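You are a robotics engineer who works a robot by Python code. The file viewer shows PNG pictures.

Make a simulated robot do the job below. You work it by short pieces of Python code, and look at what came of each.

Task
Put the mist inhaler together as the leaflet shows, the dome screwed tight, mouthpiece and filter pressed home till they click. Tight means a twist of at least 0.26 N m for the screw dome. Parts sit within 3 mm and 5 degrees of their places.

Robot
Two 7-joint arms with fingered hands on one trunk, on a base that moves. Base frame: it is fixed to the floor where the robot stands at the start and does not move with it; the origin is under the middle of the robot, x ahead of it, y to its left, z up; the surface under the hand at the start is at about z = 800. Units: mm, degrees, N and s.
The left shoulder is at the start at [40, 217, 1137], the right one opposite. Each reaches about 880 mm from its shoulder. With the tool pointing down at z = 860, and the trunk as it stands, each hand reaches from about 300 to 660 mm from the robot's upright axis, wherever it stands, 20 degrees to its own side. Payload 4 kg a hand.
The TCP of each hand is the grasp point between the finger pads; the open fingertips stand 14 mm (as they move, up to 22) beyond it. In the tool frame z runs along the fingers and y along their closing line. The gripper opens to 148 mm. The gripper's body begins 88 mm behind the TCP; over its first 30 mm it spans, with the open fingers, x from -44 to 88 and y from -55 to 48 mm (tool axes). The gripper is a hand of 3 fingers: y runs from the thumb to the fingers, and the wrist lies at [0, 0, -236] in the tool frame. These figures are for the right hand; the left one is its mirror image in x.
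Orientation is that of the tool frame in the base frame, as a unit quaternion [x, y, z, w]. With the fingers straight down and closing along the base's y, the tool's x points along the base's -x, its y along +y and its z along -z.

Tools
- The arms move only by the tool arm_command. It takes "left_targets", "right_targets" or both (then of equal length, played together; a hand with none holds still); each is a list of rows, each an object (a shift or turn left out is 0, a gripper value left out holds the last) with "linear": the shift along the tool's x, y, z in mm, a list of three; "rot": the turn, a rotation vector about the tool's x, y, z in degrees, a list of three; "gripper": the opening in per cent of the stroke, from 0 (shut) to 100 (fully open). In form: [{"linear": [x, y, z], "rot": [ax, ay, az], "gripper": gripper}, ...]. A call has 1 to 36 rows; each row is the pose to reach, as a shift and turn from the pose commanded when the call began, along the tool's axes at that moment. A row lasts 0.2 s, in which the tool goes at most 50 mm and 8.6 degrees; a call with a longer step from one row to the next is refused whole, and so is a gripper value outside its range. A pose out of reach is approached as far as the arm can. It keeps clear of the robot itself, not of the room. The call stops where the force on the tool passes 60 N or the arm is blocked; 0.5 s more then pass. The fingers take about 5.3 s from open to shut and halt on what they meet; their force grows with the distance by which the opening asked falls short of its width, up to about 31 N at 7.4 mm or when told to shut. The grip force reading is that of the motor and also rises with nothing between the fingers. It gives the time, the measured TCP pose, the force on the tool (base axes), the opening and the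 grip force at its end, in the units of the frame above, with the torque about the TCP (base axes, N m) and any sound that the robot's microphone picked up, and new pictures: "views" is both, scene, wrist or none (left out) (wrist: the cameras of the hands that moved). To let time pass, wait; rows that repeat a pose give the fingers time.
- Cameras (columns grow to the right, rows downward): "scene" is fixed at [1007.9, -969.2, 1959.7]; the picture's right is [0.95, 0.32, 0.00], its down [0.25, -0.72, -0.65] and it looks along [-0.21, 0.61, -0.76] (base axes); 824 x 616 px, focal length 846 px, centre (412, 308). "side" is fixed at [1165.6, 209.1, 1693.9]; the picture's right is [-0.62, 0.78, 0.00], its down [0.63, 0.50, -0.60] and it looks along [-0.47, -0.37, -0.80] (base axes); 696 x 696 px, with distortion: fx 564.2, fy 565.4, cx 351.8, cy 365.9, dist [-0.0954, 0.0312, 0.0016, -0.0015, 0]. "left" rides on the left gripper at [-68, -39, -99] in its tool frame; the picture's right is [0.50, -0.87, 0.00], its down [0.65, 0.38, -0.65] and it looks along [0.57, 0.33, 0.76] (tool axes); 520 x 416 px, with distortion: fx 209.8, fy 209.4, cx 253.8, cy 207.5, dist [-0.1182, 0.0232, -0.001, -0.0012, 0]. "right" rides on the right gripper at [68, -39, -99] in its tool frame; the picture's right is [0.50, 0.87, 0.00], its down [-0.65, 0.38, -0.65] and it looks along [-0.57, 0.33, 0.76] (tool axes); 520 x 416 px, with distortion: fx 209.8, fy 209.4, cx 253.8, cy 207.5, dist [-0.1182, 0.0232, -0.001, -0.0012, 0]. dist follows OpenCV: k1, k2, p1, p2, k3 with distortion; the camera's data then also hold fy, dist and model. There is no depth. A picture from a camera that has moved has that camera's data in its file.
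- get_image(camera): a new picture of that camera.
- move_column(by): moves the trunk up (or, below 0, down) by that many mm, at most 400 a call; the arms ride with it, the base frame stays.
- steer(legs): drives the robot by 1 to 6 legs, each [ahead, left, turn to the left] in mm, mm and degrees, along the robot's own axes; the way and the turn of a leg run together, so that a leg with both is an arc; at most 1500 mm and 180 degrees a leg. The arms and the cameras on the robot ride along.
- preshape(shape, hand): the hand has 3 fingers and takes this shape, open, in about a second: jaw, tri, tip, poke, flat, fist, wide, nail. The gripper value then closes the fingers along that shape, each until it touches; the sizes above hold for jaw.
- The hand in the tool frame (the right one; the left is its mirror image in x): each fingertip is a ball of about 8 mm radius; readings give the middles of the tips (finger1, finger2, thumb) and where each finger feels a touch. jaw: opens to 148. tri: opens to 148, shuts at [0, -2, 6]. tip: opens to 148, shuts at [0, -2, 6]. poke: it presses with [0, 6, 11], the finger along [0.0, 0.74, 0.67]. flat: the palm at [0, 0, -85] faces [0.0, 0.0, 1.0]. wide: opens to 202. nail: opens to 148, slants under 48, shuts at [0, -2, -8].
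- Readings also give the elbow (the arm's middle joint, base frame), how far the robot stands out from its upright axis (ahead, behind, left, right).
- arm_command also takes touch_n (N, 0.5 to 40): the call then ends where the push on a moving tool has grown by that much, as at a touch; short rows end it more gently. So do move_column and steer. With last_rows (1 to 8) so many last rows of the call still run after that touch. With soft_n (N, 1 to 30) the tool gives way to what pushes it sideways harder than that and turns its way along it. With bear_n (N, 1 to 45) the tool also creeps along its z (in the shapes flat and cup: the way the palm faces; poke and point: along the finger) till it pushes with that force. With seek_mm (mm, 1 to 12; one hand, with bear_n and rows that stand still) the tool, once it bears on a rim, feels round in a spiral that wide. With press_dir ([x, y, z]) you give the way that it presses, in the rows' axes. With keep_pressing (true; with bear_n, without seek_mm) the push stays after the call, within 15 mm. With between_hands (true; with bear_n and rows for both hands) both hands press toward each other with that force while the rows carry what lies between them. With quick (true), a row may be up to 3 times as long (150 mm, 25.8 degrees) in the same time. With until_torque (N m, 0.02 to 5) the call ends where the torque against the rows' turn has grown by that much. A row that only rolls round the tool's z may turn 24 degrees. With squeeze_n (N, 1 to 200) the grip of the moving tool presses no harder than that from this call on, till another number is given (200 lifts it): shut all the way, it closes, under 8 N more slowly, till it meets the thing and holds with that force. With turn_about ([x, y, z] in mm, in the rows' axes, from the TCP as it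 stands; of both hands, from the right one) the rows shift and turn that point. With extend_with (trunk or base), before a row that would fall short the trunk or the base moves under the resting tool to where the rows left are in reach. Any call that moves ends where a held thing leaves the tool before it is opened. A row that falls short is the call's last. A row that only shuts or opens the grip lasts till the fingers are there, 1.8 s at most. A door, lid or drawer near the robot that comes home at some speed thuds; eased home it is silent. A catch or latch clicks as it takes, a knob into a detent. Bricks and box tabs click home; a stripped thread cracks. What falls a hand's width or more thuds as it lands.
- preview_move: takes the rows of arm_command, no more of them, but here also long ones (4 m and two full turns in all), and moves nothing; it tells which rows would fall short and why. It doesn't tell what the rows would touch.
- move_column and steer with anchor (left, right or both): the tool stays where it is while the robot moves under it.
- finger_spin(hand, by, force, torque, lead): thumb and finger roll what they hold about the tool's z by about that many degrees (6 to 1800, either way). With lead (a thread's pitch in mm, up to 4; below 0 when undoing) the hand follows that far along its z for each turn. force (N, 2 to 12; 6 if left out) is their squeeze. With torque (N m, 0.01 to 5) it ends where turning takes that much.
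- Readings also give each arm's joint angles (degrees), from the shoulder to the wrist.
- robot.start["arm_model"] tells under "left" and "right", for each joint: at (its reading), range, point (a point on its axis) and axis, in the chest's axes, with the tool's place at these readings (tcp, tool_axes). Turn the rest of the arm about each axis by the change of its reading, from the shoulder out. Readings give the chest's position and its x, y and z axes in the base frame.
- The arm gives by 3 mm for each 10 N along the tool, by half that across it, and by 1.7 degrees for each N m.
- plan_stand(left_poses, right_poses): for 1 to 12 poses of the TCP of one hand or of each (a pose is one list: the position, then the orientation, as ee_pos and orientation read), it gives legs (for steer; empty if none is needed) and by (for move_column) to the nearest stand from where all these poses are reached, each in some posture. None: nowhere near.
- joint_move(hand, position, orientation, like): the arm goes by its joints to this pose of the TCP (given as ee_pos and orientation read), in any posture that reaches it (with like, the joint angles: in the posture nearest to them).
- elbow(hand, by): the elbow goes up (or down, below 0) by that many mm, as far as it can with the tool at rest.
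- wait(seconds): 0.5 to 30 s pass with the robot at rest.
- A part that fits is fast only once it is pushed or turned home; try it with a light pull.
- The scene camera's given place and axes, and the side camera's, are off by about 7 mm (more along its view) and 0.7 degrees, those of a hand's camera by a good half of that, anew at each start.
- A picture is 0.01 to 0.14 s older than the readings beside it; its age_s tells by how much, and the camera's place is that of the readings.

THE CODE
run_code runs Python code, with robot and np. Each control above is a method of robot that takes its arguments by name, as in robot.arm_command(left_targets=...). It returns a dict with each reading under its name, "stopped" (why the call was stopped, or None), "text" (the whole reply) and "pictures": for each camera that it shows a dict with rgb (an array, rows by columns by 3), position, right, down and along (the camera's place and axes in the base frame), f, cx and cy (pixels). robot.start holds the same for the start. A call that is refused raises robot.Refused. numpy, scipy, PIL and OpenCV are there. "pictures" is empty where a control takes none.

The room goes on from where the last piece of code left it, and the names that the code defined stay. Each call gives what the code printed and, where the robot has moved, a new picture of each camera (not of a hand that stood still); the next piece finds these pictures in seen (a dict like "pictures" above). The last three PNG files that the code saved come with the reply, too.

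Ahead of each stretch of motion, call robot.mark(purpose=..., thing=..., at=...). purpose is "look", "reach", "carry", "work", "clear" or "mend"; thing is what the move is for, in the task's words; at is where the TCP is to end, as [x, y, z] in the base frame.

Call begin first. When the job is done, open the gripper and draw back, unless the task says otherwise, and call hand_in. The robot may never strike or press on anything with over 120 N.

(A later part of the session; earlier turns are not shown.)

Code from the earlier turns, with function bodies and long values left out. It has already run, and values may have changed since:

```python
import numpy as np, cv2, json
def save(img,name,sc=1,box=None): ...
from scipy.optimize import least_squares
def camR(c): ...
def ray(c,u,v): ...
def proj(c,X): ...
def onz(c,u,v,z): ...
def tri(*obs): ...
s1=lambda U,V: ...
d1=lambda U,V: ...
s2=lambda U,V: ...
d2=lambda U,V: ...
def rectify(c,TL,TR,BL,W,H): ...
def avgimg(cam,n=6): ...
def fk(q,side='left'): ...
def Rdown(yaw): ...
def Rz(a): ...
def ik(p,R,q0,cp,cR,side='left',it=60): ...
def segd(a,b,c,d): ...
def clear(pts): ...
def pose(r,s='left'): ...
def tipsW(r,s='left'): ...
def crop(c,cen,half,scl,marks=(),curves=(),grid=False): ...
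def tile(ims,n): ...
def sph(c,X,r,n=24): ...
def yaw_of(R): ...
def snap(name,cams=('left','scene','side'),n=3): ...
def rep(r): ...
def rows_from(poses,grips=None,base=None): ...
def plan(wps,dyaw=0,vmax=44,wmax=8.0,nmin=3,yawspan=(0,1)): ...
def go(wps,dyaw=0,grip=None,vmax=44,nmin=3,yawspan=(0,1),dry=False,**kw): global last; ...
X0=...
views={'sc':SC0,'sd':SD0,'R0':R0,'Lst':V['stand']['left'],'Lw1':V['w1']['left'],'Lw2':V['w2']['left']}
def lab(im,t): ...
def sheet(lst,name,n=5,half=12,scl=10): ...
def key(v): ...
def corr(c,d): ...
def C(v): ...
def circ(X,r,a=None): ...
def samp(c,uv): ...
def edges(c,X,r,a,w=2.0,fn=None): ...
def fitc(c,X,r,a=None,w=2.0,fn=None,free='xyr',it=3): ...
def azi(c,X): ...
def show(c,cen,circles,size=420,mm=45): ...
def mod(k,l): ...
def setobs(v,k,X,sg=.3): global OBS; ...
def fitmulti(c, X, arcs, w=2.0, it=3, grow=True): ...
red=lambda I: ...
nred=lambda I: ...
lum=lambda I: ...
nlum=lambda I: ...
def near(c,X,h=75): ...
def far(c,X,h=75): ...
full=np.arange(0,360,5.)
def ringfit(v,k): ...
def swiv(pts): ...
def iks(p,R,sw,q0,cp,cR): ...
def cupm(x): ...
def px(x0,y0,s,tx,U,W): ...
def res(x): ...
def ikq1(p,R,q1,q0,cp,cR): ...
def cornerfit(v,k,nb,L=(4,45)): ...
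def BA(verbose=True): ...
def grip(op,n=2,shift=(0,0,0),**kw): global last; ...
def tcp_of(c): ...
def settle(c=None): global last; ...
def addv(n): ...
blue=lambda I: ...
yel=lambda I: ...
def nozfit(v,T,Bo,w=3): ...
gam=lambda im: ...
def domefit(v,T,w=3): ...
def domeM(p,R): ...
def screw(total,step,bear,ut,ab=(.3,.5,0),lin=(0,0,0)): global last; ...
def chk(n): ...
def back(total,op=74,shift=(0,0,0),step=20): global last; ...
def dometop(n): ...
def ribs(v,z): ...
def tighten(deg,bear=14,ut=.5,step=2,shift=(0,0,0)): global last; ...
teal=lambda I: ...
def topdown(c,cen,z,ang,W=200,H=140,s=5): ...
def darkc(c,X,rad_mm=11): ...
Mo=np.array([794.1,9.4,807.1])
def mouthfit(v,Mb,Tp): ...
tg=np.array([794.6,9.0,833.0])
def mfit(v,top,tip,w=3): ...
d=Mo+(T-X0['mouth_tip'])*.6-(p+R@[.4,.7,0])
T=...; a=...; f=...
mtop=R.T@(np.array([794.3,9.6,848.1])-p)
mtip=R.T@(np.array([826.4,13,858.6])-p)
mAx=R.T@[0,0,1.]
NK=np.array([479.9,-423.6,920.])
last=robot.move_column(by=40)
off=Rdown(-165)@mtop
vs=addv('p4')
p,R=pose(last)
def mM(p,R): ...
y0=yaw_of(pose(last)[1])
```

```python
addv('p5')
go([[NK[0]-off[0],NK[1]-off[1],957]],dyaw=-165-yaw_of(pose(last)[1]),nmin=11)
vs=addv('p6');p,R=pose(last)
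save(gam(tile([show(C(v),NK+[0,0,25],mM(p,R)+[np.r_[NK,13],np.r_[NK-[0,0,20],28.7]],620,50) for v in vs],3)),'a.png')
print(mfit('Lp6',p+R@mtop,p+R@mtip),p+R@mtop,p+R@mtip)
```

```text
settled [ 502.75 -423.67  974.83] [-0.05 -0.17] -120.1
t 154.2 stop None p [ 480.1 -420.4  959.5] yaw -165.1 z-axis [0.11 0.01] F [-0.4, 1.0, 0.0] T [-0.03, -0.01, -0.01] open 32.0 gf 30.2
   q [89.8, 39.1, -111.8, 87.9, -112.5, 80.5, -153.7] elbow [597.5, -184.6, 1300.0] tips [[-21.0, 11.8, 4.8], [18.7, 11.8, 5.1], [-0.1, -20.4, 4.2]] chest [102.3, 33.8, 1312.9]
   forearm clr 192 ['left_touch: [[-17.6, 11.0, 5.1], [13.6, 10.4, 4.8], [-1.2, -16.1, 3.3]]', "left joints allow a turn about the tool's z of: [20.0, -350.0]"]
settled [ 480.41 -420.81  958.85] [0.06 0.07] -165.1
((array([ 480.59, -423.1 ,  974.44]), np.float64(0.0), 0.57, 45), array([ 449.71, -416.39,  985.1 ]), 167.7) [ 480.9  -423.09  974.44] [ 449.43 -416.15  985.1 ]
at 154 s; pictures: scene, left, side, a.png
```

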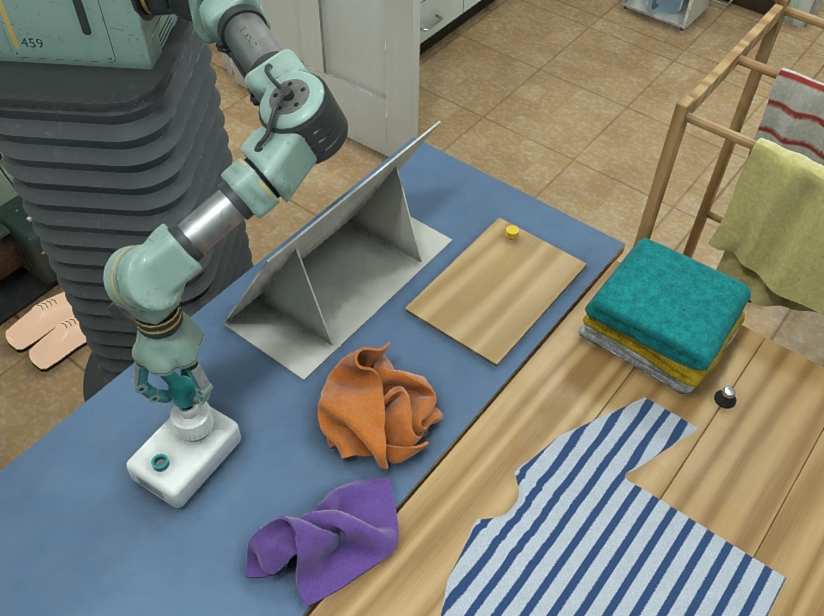

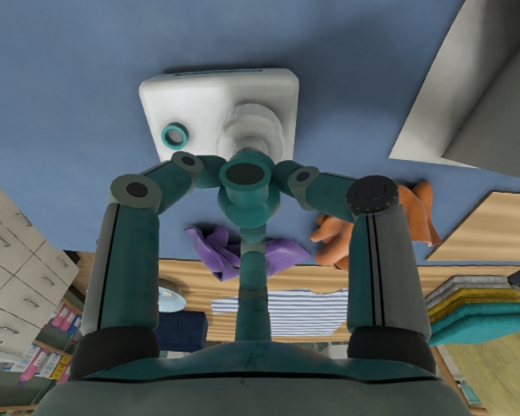

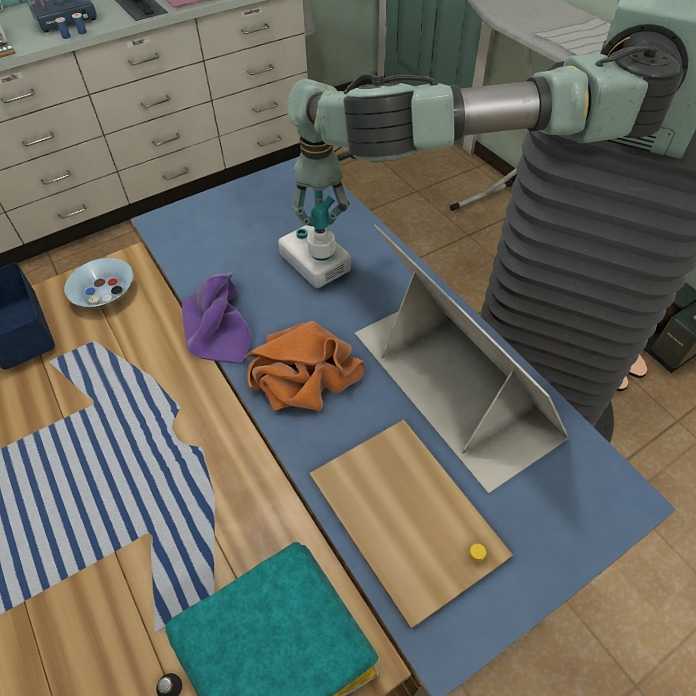

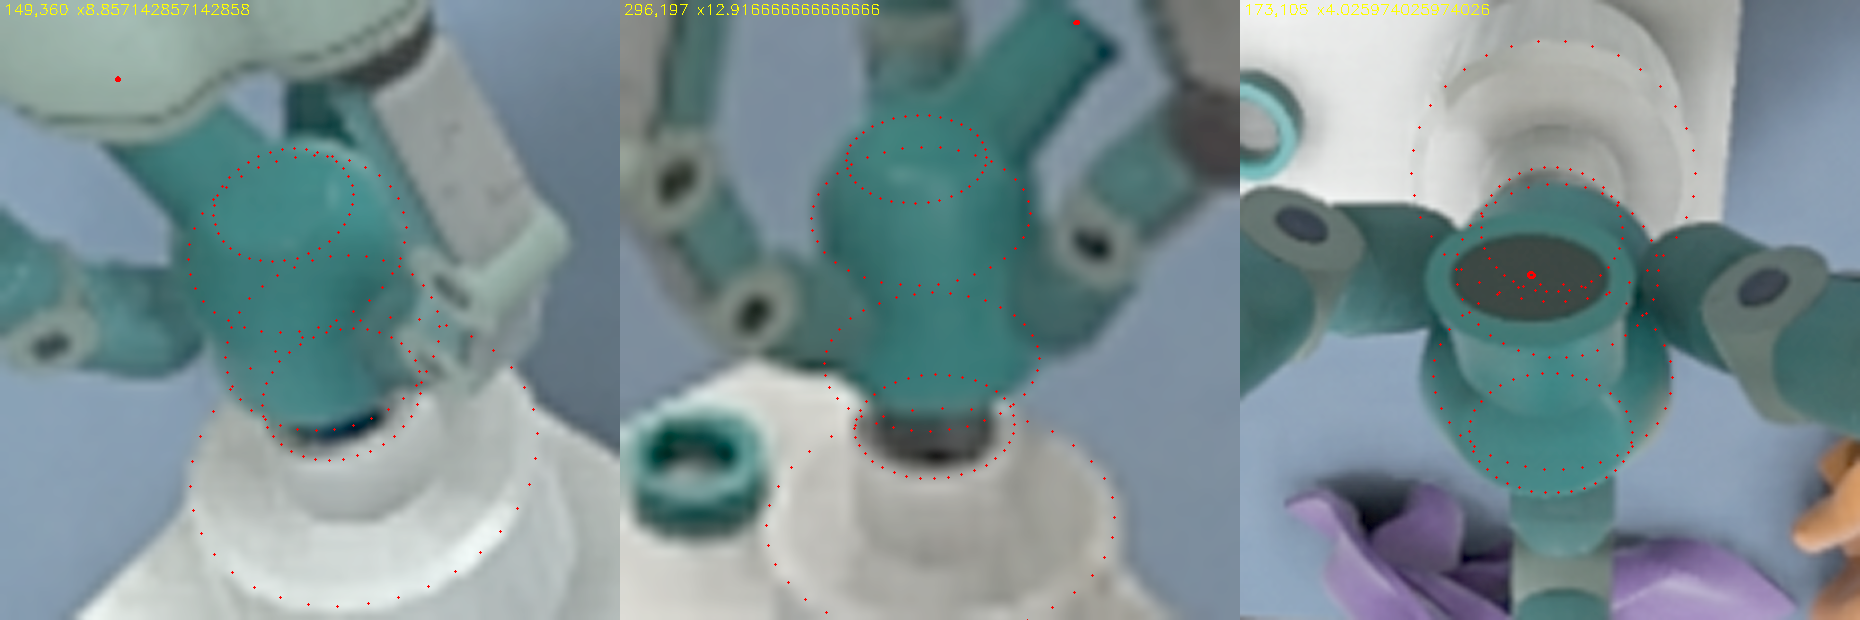

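```python
p,R=pose(last)
go([p+[0,.6,-8],p+[0,.6,-16],p+[0,.6,-35]],dyaw=-1.0,vmax=3,yawspan=(0,.25),touch_n=4)
vs=addv('p7');p,R=pose(last)
save(gam(tile([show(C(v),NK+[0,0,8],mM(p,R)+[np.r_[NK-[0,0,20],28.7]],620,50) for v in vs],3)),'a.png')
print(mfit('Lp7',p+R@mtop,p+R@mtip),p+R@mtop,p+R@mtip)
```

```text
t 156.7 stop stopped in row 10 (left hand): the force on the tool changed by as much as was asked; the commanded pose now lies on the row's line, as far along as the tool got p [ 481.1 -418.9  940.7] yaw -165.9 z-axis [0.21 0.14] F [-0.4, -1.8, 0.5] T [0.0, -0.03, 0.0] open 32.4 gf 29.9
   q [87.9, 38.7, -112.1, 86.9, -113.0, 78.6, -153.9] elbow [597.5, -186.1, 1292.5] tips [[-20.5, 12.8, 5.1], [19.1, 10.8, 5.2], [-0.3, -19.1, 5.5]] chest [102.4, 32.3, 1312.3]
   forearm clr 180 ['left_touch: [[-17.0, 10.5, 4.3], [15.1, 10.5, 4.8], [-1.0, -16.1, 3.8]]', "left joints allow a turn about the tool's z of: [20.0, -350.0]", "stopped in row 10 (left hand): the force on the tool changed by as much as was asked; the commanded pose now lies on the row's line, as far along as the tool got"]
settled [ 479.89 -418.54  940.76] [0.23 0.13] -166.0
((array([ 480.93, -420.44,  956.35]), np.float64(0.0), 0.33, 37), array([ 450.25, -413.39,  966.92]), 167.0) [ 480.31 -420.84  956.35] [ 448.91 -413.45  966.92]
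at 157 s; pictures: scene, left, side, a.png
```

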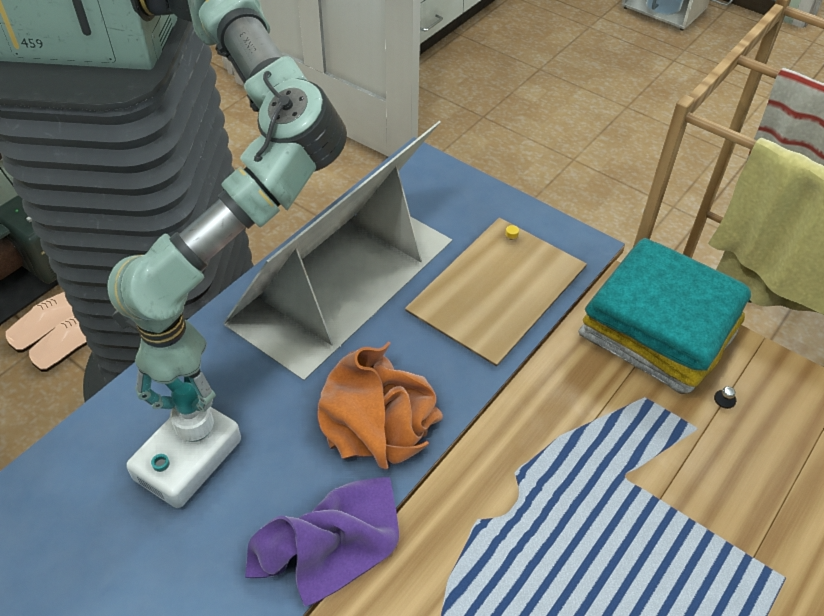

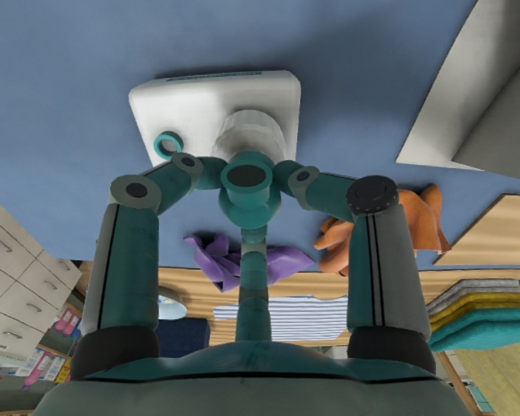

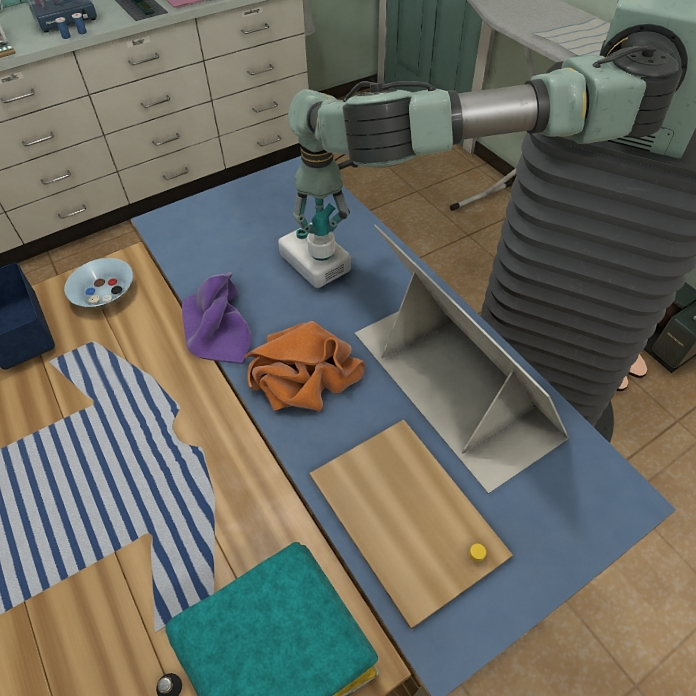

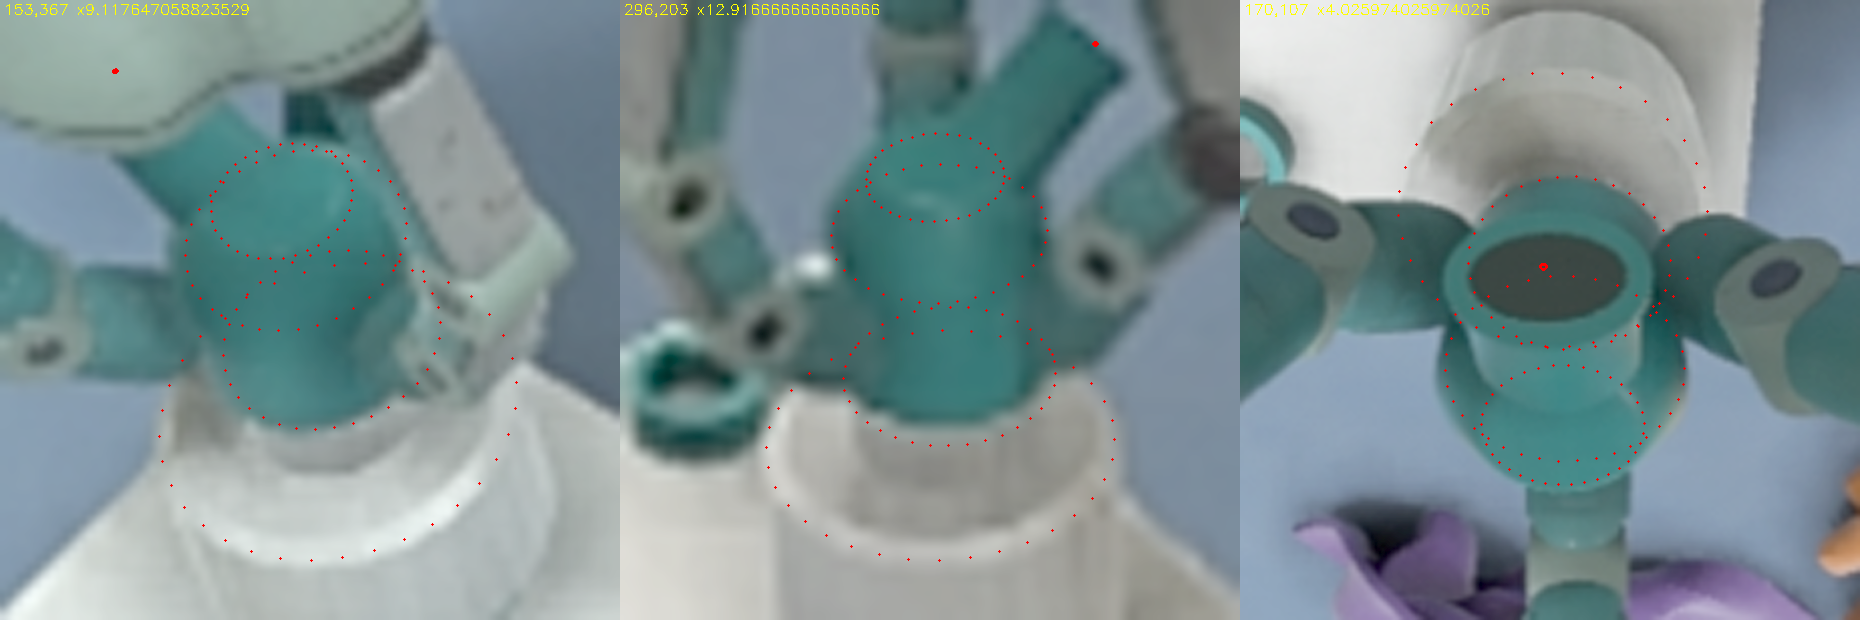

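```python
def rel(ds,**kw):
    global last
    p,R=pose(last)
    last=robot.arm_command(left_targets=[{'linear':(R.T@np.array(d,float)).tolist()} for d in ds],**kw);rep(last);return last
rel([[-.2,-1.0,0],[-.2,-1.7,0]]+[[-.2,-1.7,-z] for z in(1,2.5,4,6,8,10,12,14,16)],touch_n=6)
vs=addv('p8');p,R=pose(last)
save(gam(tile([show(C(v),NK+[0,0,8],mM(p,R)+[np.r_[NK-[0,0,20],28.7]],620,50) for v in vs],3)),'a.png')
print(mfit('Lp8',p+R@mtop,p+R@mtip),p+R@mtop,p+R@mtip)
```

```text
t 159.6 stop stopped in row 11 (left hand): the force on the tool changed by as much as was asked; the commanded pose now lies on the row's line, as far along as the tool got p [ 480.7 -421.3  929.8] yaw -165.9 z-axis [0.09 0.24] F [-1.1, 1.0, 1.7] T [-0.02, -0.01, 0.01] open 32.0 gf 30.1
   q [86.5, 37.9, -112.1, 85.0, -112.9, 77.6, -154.4] elbow [593.3, -186.1, 1279.9] tips [[-21.6, 12.4, 4.9], [19.1, 10.8, 5.2], [-0.3, -19.1, 5.5]] chest [102.9, 33.7, 1312.8]
   forearm clr 170 ['left_touch: [[-17.4, 10.7, 3.8], [14.7, 10.1, 4.3], [-1.0, -15.4, 3.5]]', "left joints allow a turn about the tool's z of: [20.0, -350.0]", "stopped in row 11 (left hand): the force on the tool changed by as much as was asked; the commanded pose now lies on the row's line, as far along as the tool got"]
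settled [ 480.65 -421.1   930.12] [0.09 0.26] -165.9
((array([ 481.15, -424.65,  945.71]), np.float64(0.0), 0.19, 41), array([ 450.97, -415.77,  956.37]), 163.6) [ 481.11 -423.44  945.71] [ 449.74 -416.07  956.37]
at 160 s; pictures: scene, left, side, a.png
```

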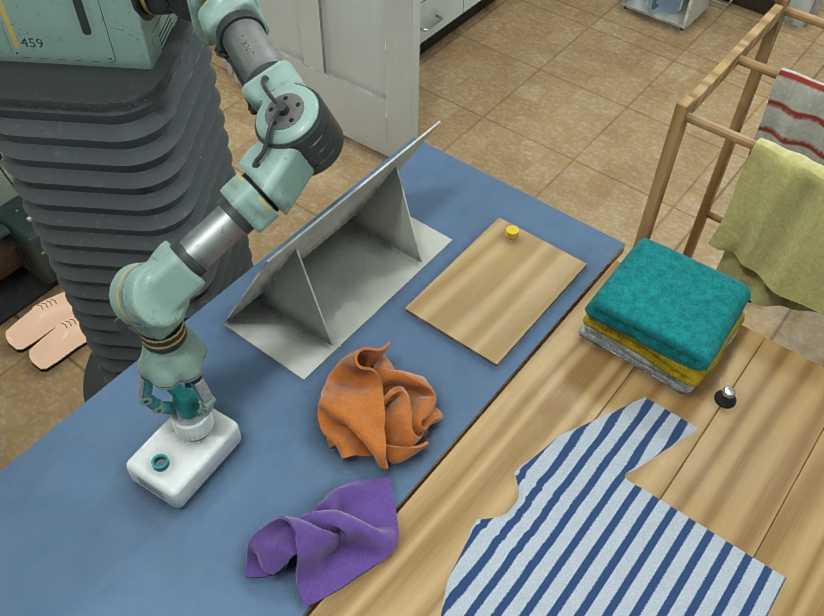

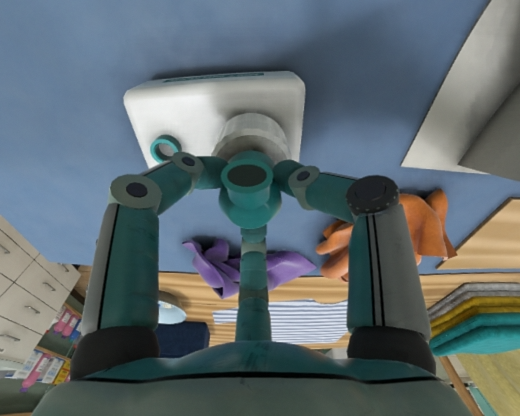

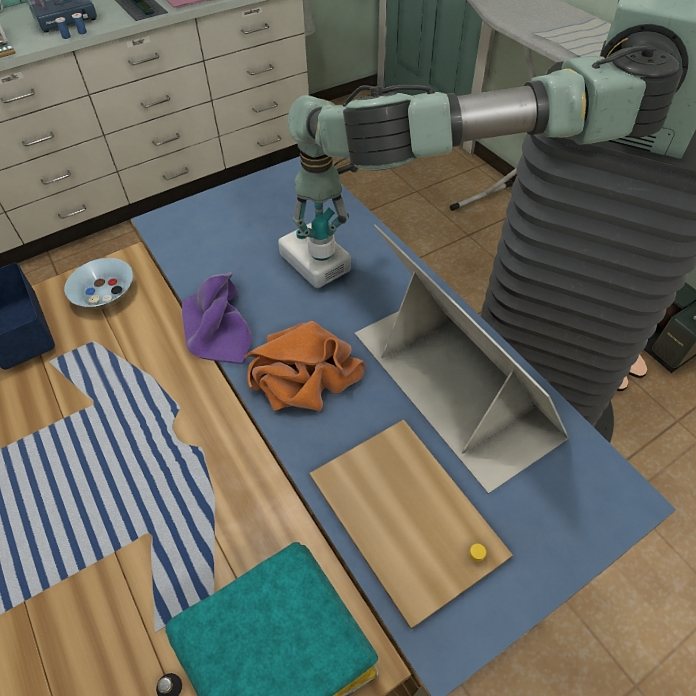

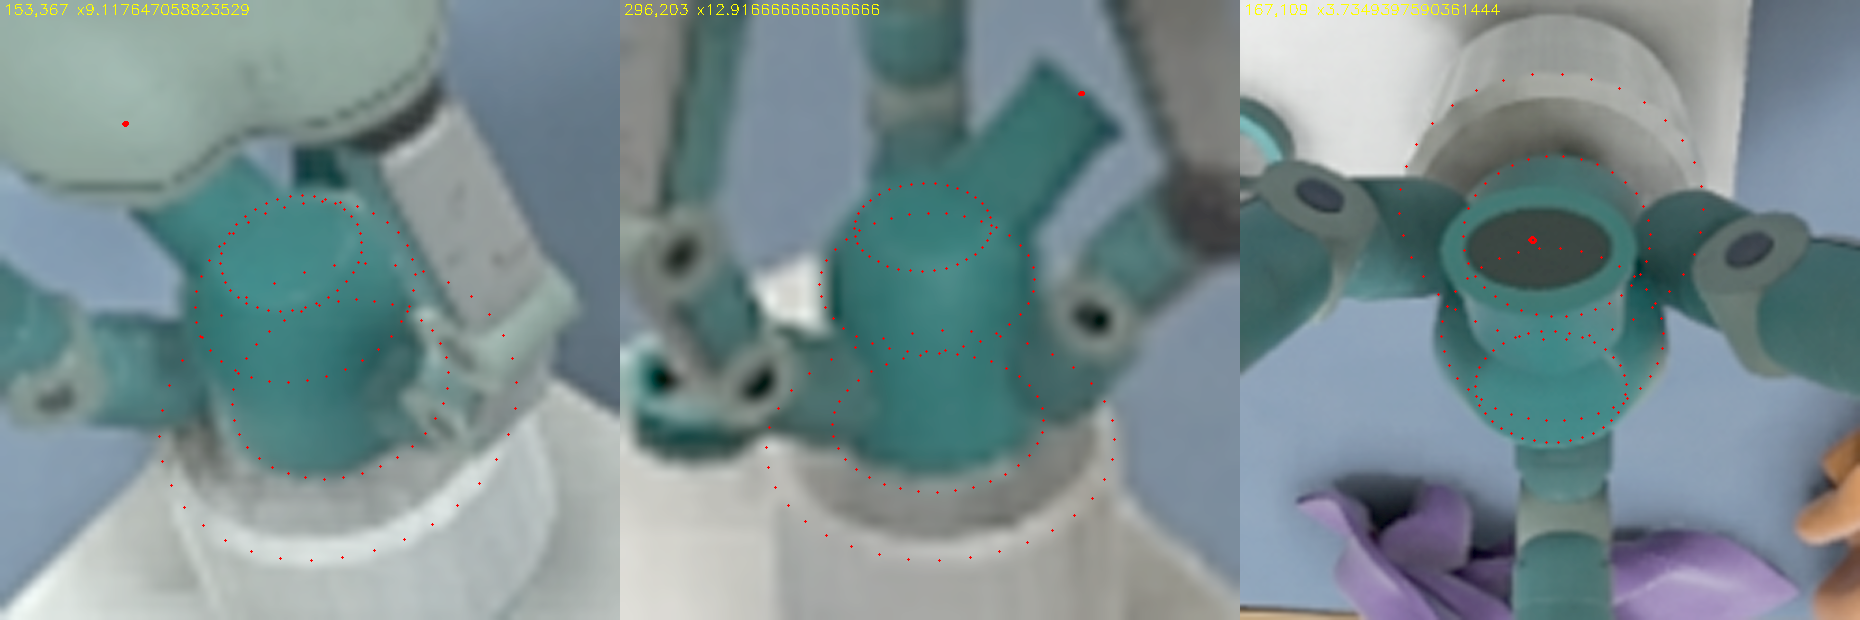

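```python
def mouthell(v,T,az0,el=45):
    c=C(v);t=darkc(c,T);T=onz(c,*t,T[2])
    def ell(x,a):
        e1=Rz(x[2]+90)@[1,0,0];ax=Rz(x[2])@[np.cos(np.radians(el)),0,np.sin(np.radians(el))];e2=np.cross(ax,e1)
        return np.array([x[0],x[1],T[2]])+x[3]*np.cos(a)[:,None]*e1+x[4]*np.sin(a)[:,None]*e2
    x=np.array([T[0],T[1],az0,8.2,4.7]);a=np.radians(np.arange(0,360,4.))
    for it in range(3):
        p_=proj(c,ell(x,a));tt=proj(c,ell(x,a+.01))-p_;tt/=np.linalg.norm(tt,axis=1)[:,None];n=np.stack([tt[:,1],-tt[:,0]],1);n*=np.sign(((p_-p_.mean(0))*n).sum(1))[:,None]
        s=np.arange(-2.5,2.51,.05);I=samp(c,p_[:,None]+s[None,:,None]*n[:,None])[...,1];g=I[:,20:]-I[:,:-20];e=p_+s[10:-10][g.argmax(1)][:,None]*n
        x=least_squares(lambda y:((proj(c,ell(y,a))-e)*n).sum(1),x,loss='cauchy',f_scale=.4).x
    return x
for v in('Lp1','Lp2','Lp3'): print(v,mouthell(v,X0['mouth_tip'],3))
for v in('Lp6','Lp7','Lp8'):
    pp,RR=tcp_of(views[v]);x=mouthell(v,pp+RR@mtip,166);c=C(v)
    g1=fitmulti(c,NK-[0,0,55],[(0,28.7,near(c,NK,70),None,1)],w=3,grow=False);g2=fitmulti(c,NK-[0,0,17],[(0,25.5,near(c,NK,60),nlum,1)],w=3)
    print(v,x,g1,g2)
    for g in(g1,g2):
        d=x[:2]-g[0][:2];print('   az',np.degrees(np.arctan2(d[1],d[0])).round(1))
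pp,RR=tcp_of(views['Lp8'])
ims=[]
for z,W in((853,180),(946.5,60)):
    im=gam(topdown(C('Lp8'),NK if z>900 else NK+[-9,-36,0],z,-103.4,W=W,H=W,s=720//W))
    for k in range(0,721,60): cv2.line(im,(0,k),(720,k),(255,0,0),1);cv2.line(im,(k,0),(k,720),(255,0,0),1)
    ims.append(im)
save(tile(ims,2),'a.png')
```

```text
Lp1 [825.14  10.97   3.12   7.92   4.34]
Lp2 [823.96  11.63   2.84   7.99   4.52]
Lp3 [826.01  13.05   3.98   8.13   4.59]
Lp6 [ 449.7  -416.37  164.5     8.04    4.57] (array([ 480.49, -423.42,  865.  ]), np.float64(-0.0), 0.11, 28) (array([ 479.17, -422.8 ,  903.  ]), np.float64(-0.77), 0.2, 24)
   az 167.1
   az 167.7
Lp7 [ 450.21 -413.4   165.56    8.1     4.63] (array([ 480.1 , -422.18,  865.  ]), np.float64(0.0), 0.19, 30) (array([ 479.37, -422.12,  903.  ]), np.float64(0.19), 0.17, 26)
   az 163.6
   az 163.4
Lp8 [ 450.94 -415.77  165.22    8.12    4.63] (array([ 480.65, -422.71,  865.  ]), np.float64(0.0), 0.19, 30) (array([ 480.01, -423.04,  903.  ]), np.float64(0.26), 0.08, 26)
   az 166.9
   az 166.0
at 160 s; pictures: a.png
```

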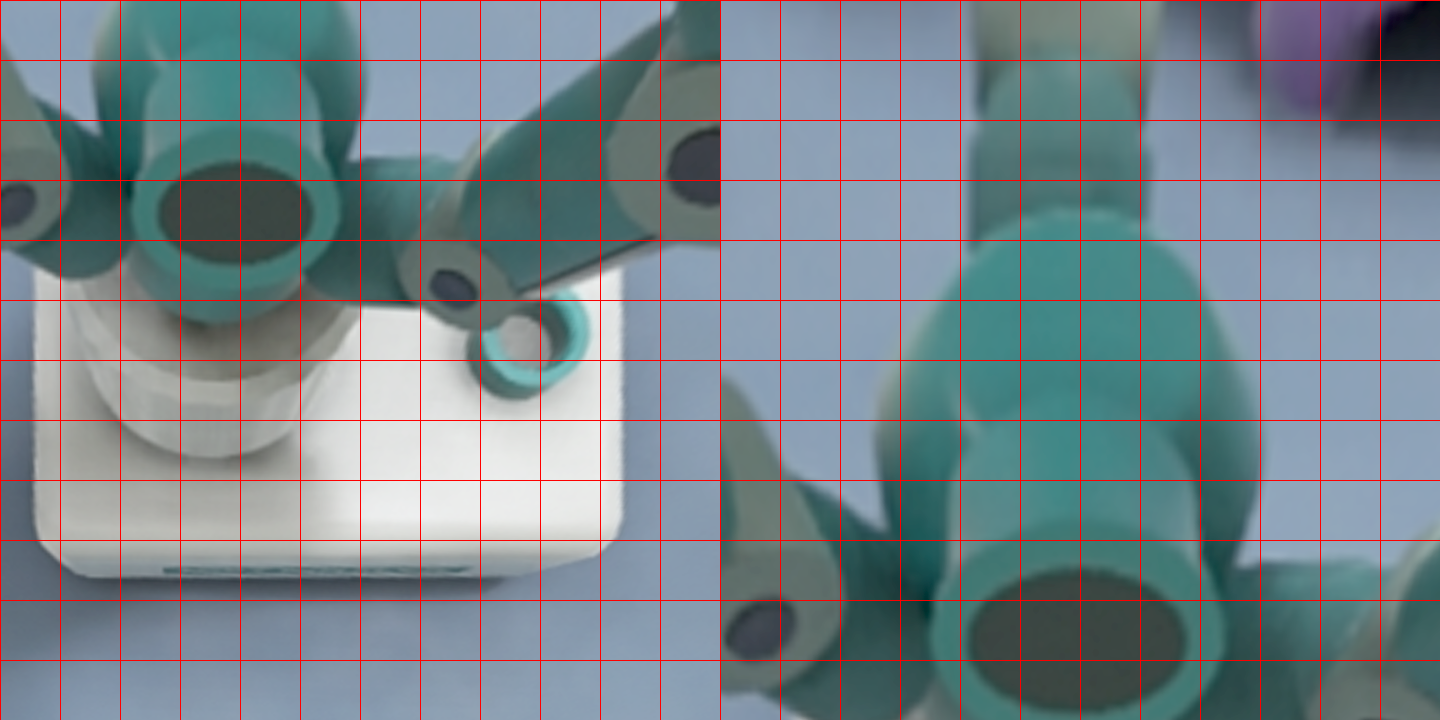

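```python
p,R=pose(last)
robot.mark(purpose='work',thing='mouthpiece',at=[p[0],p[1],p[2]-4])
lin=(R.T@np.array([-.3,.3,0])).tolist()
last=robot.arm_command(left_targets=[{'linear':lin,'rot':[0,0,-.7]}]*7,bear_n=22);rep(last)
vs=addv('p9');p,R=pose(last)
save(gam(tile([show(C(v),NK+[0,0,8],mM(p,R)+[np.r_[NK-[0,0,20],28.7]],620,50) for v in vs],3)),'a.png')
```

```text
t 161.2 stop None p [ 480.9 -421.9  921.5] yaw -165.3 z-axis [ 0.27 -0.31] F [2.3, 5.0, 19.0] T [0.0, -0.01, -0.06] open 32.3 gf 30.1
   q [85.4, 37.5, -111.9, 84.1, -113.4, 76.6, -153.6] elbow [589.8, -196.1, 1276.7] tips [[-21.4, 12.5, 3.3], [19.1, 10.8, 5.2], [-0.3, -19.1, 5.5]] chest [102.2, 36.0, 1311.7]
   forearm clr 166 ['left_mean force: [1.67, 2.4, 13.82]', 'left_touch: [[-17.1, 10.2, 3.6], [14.9, 9.2, 4.3], [-1.0, -15.9, 3.9]]', 'right_mean force: [-0.04, 0.04, -0.18]', "left joints allow a turn about the tool's z of: [20.0, -350.0]", 'heard: snap']
settled [ 479.4  -420.64  922.34] [ 0.4  -0.29] -165.3
at 161 s; pictures: scene, left, side, a.png
```

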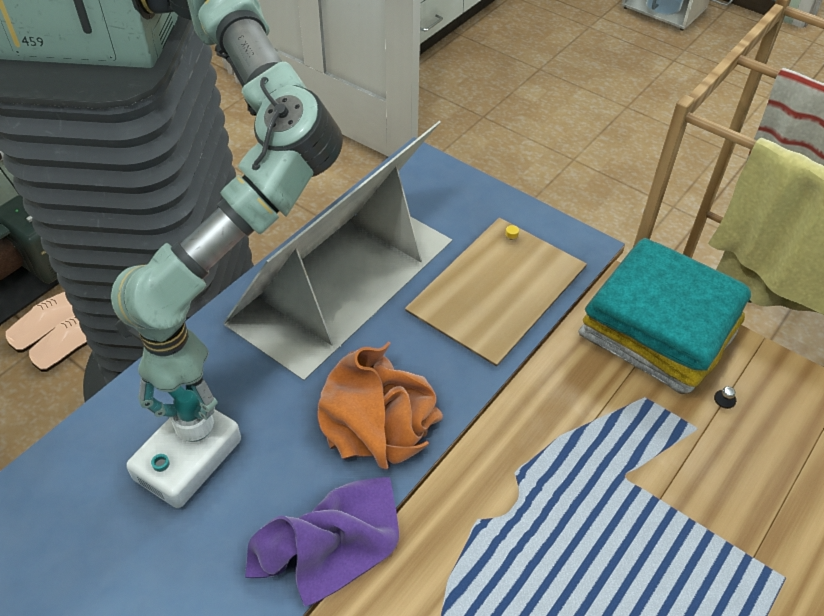

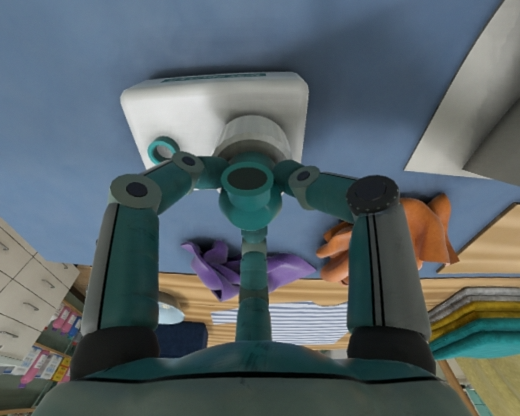

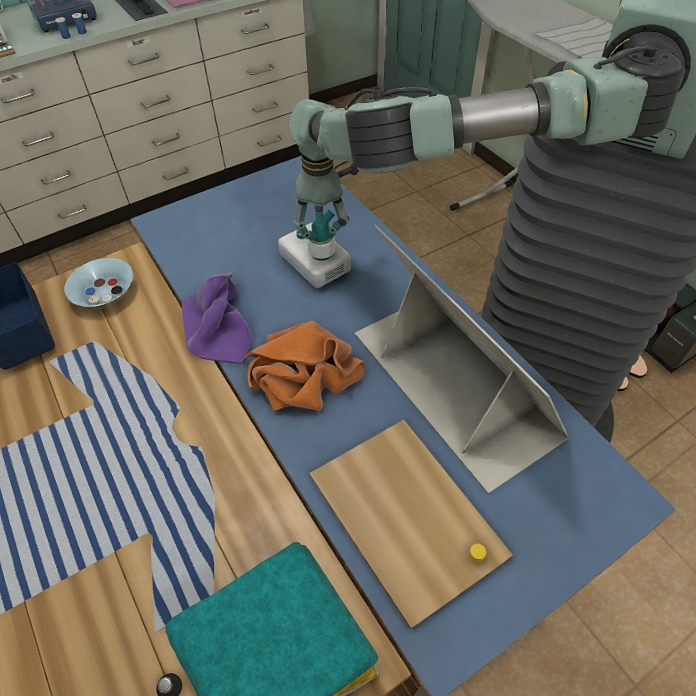

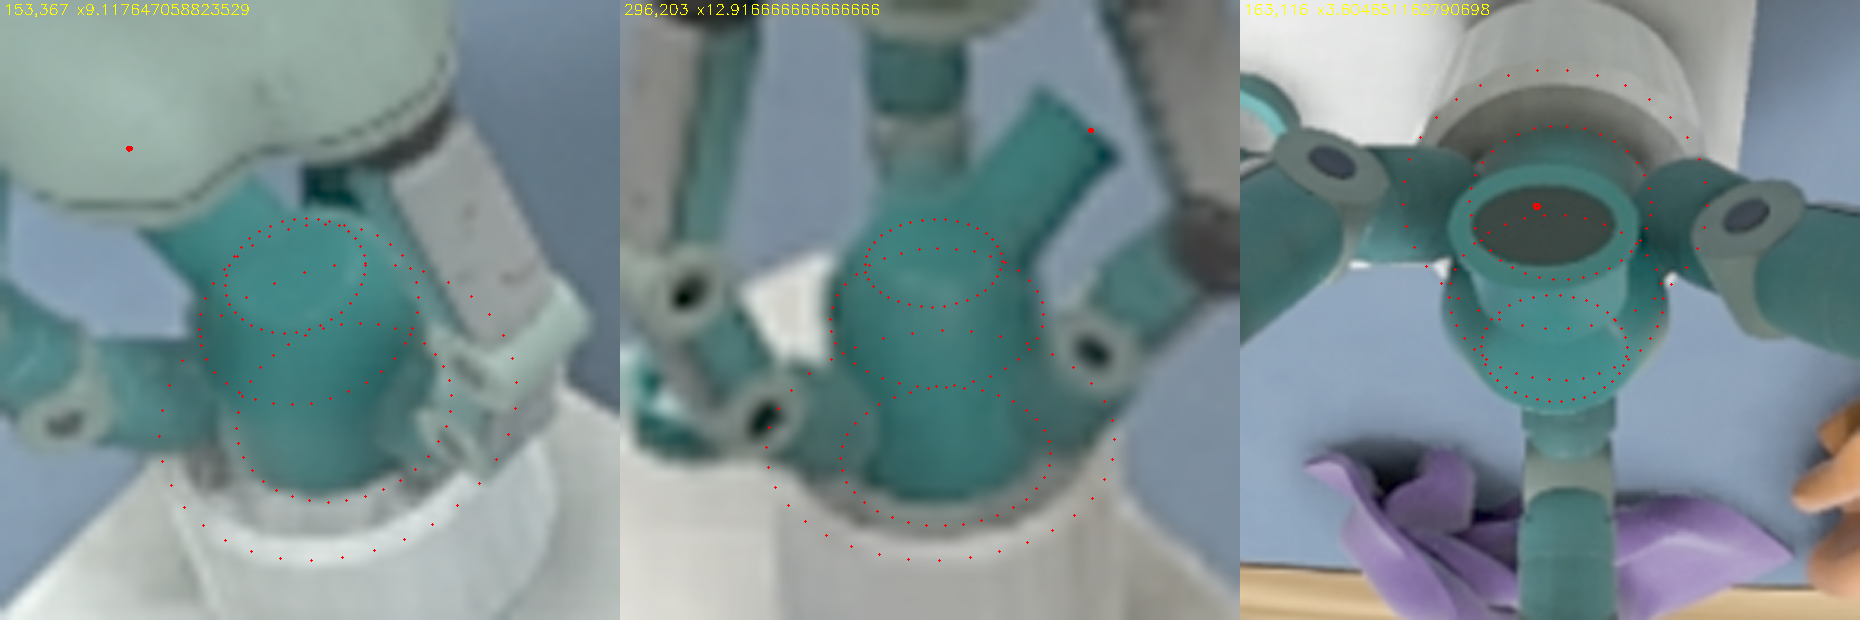

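```python
def pull(first,goal=-3,step=.8,mx=6):
    rel([[0,0,first*.5],[0,0,first],[0,0,first]])
    for i in range(mx):
        fz=last['left_wrist_force'][2]
        if fz<=goal: break
        s_=float(np.clip((fz-goal+.5)*.35,.5,2.5));rel([[0,0,s_]]*2)
pull(7.5)
views['sc_t']=avgimg('scene',1);print('   base',ringfit('sc_t','smallring')[0])
```

```text
t 161.9 stop None p [ 481.6 -422.   921.4] yaw -165.6 z-axis [ 0.37 -0.18] F [0.9, 1.4, 7.6] T [-0.08, 0.03, -0.04] open 34.3 gf 29.9
   q [85.6, 37.7, -112.0, 84.4, -113.3, 76.6, -153.7] elbow [592.6, -192.5, 1279.4] tips [[-21.1, 11.0, 3.8], [18.7, 8.7, 5.7], [-0.4, -20.6, 4.2]] chest [102.8, 34.4, 1312.4]
   forearm clr 167 ['left_touch: [[-16.4, 9.8, 3.5], [15.2, 7.2, 4.3], [-0.4, -17.5, 3.9]]', "left joints allow a turn about the tool's z of: [20.0, -350.0]"]
t 162.5 stop None p [ 481.6 -421.9  921.8] yaw -165.5 z-axis [ 0.37 -0.18] F [1.4, -0.2, 0.6] T [-0.1, 0.02, -0.03] open 34.2 gf 30.1
   q [85.7, 37.8, -112.0, 84.9, -113.4, 76.7, -153.4] elbow [595.8, -190.3, 1279.0] tips [[-21.1, 11.0, 3.8], [19.3, 9.8, 5.4], [-0.4, -20.6, 4.2]] chest [103.9, 33.3, 1312.3]
   forearm clr 166 ['left_touch: [[-17.2, 9.8, 4.4], [14.4, 7.8, 3.6], [-1.2, -17.3, 3.7]]', "left joints allow a turn about the tool's z of: [20.0, -350.0]"]
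t 163.0 stop None p [ 481.5 -421.8  921.9] yaw -165.5 z-axis [ 0.37 -0.18] F [1.3, -2.1, -1.3] T [-0.04, 0.01, -0.02] open 34.2 gf 30.6
   q [85.8, 37.8, -112.0, 85.0, -113.5, 76.7, -153.2] elbow [591.6, -190.5, 1280.7] tips [[-20.8, 11.4, 3.8], [19.3, 9.8, 5.4], [-0.4, -20.6, 4.2]] chest [104.0, 33.0, 1312.4]
   forearm clr 167 ['left_touch: [[-16.9, 9.8, 3.5], [15.0, 8.4, 3.7], [-1.5, -15.7, 3.7]]', "left joints allow a turn about the tool's z of: [20.0, -350.0]"]
t 163.5 stop None p [ 480.1 -422.3  923. ] yaw -165.5 z-axis [ 0.37 -0.18] F [1.4, -2.1, -3.2] T [-0.1, 0.01, -0.01] open 34.3 gf 30.4
   q [85.8, 37.9, -112.1, 85.1, -113.5, 76.7, -153.2] elbow [591.6, -190.5, 1280.7] tips [[-20.8, 11.4, 3.8], [19.3, 9.8, 5.4], [-0.4, -20.6, 4.2]] chest [103.5, 31.1, 1311.8]
   forearm clr 168 ['left_touch: [[-17.1, 9.8, 4.6], [15.3, 8.2, 4.0], [-1.5, -16.8, 3.9]]', "left joints allow a turn about the tool's z of: [20.0, -350.0]"]
   base [ 462.23 -496.79  865.4 ]
at 164 s; pictures: scene, side
```

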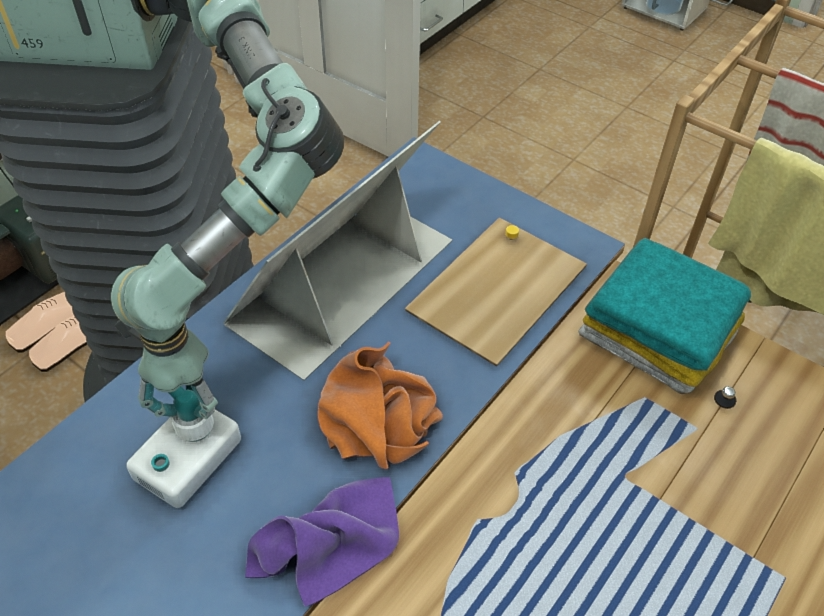

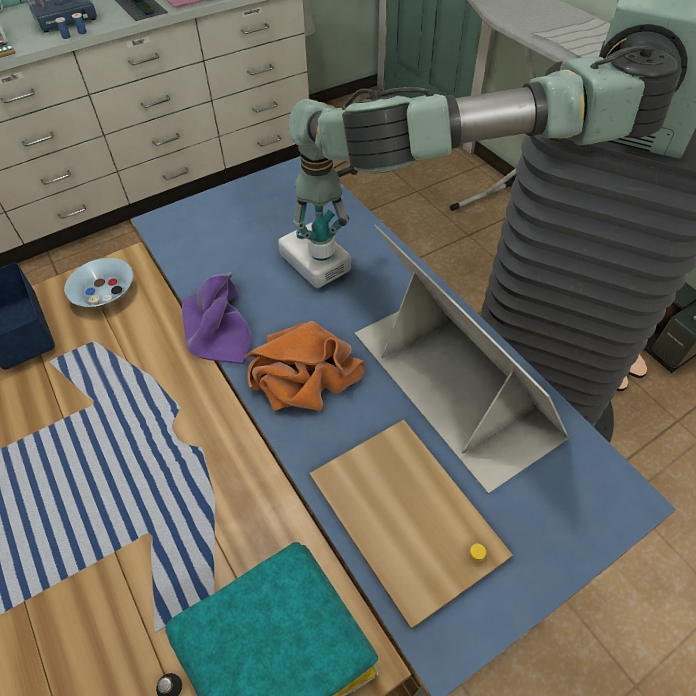

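```python
p,R=settle()
robot.mark(purpose='clear',thing='mouthpiece',at=[p[0],p[1],992])
grip(54,n=1,shift=[0,-.5,-1])
go([p+[0,-1,70]],vmax=20)
vs=addv('p10')
Tm=np.r_[NK[:2]+30.8*(Rz(166.6)@[1,0,0])[:2],954]
x=mouthell('Lp10',Tm,166);c=C('Lp10');g1=fitmulti(c,NK-[0,0,55],[(0,28.7,near(c,NK,70),None,1)],w=3,grow=False);d=x[:2]-g1[0][:2];print(x,g1,np.degrees(np.arctan2(d[1],d[0])))
save(gam(tile([show(C(v),NK+[0,0,8],[np.r_[NK[:2],903.5,17.3],np.r_[NK[:2],943.5,11],np.r_[Tm,.3],np.r_[NK-[0,0,20],28.7]],520,50) for v in vs],3)),'b.png')
F=X0['filter']
robot.mark(purpose='reach',thing='filter',at=[F[0],F[1],829])
go([[570,-405,998],[700,-315,990],[820,-100,970],[F[0]+2,F[1],925]],dyaw=-20-yaw_of(pose(last)[1]),grip=42,vmax=40)
if np.linalg.norm(pose(last)[0][:2]-F[:2])<15:
    last=robot.move_column(by=-55);rep(last)
    vs=addv('f1')
    FM=[(0,12.3),(-12,12.3),(-22,7.5)]
    save(gam(tile([lab(show(C(v),F-[0,0,10],mod('filter',FM),400,26),v) for v in ['sc_p10','sd_p10','Lf1','Lp1','Lp4','Ln1']],3)),'a.png')
    print(fitmulti(C('Lf1'),F,[(0,12.2,full,lambda I:I[...,0]+I[...,1],1)],w=3),F)
```

```text
t 164.3 stop None p [ 478.1 -422.6  923.2] yaw -165.5 z-axis [ 0.36 -0.07] F [-0.6, -0.3, 0.8] T [0.04, 0.05, 0.04] open 43.0 gf 0.2
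   q [85.8, 37.5, -112.0, 84.7, -113.3, 76.9, -153.3] elbow [590.5, -189.6, 1279.1] tips [[-25.1, 13.9, 5.2], [23.6, 11.0, 5.7], [0.2, -26.7, 5.3]] chest [103.5, 33.4, 1311.9]
   forearm clr 167 ["left joints allow a turn about the tool's z of: [20.0, -350.0]"]
t 166.3 stop None p [ 484.9 -420.6  992.3] yaw -165.4 z-axis [-0.2  -0.26] F [0.0, 0.0, 0.2] T [0.03, 0.02, 0.03] open 55.4 gf 0.0
   q [93.7, 40.3, -111.9, 89.4, -110.8, 83.3, -155.9] elbow [601.5, -181.3, 1322.2] tips [[-31.0, 18.5, 5.2], [30.2, 17.6, 5.6], [0.1, -35.4, 5.7]] chest [103.5, 33.2, 1311.9]
   forearm clr 217 ["left joints allow a turn about the tool's z of: [10.0, -360.0]"]
settled [ 485.31 -420.25  991.85] [-0.22 -0.11] -165.4
[ 450.35 -415.45  166.16    7.74    4.2 ] (array([ 480.96, -422.86,  865.  ]), np.float64(-0.0), 0.19, 29) 166.3931637906403
t 172.1 stop None p [825.2 185.  927.4] yaw -20.1 z-axis [-0.13 -0.09] F [-0.7, 0.4, -0.2] T [-0.01, -0.01, 0.0] open 41.9 gf 0.0
   q [95.0, 121.1, -120.2, 78.0, -108.1, 75.5, -99.0] elbow [596.8, 294.8, 1281.8] tips [[-24.9, 13.7, 6.8], [25.4, 14.2, 6.3], [-0.3, -28.9, 5.8]] chest [104.9, 38.0, 1311.6]
   forearm clr 166 ["left joints allow a turn about the tool's z of: [70.0, -300.0]"]
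t 173.4 stop None p [825.6 184.2 872.7] yaw -20.1 z-axis [-0.13 -0.09] F [0.8, 0.4, -0.1] T [0.0, 0.03, -0.03] open 41.9 gf 0.0
   q [94.8, 121.2, -119.9, 78.2, -108.1, 75.6, -98.9] elbow [596.5, 295.7, 1229.9] tips [[-24.9, 13.7, 6.8], [25.4, 14.2, 6.3], [-0.3, -28.9, 5.8]] chest [104.8, 35.9, 1256.4]
   forearm clr 127 []
settled [825.24 184.25 871.97] [ 0.04 -0.18] -20.2
(array([823.01, 183.59, 829.49]), np.float64(0.02), 0.1, 73) [823.17 183.88 829.49]
at 173 s; pictures: scene, right, left, side, b.png, a.png
```

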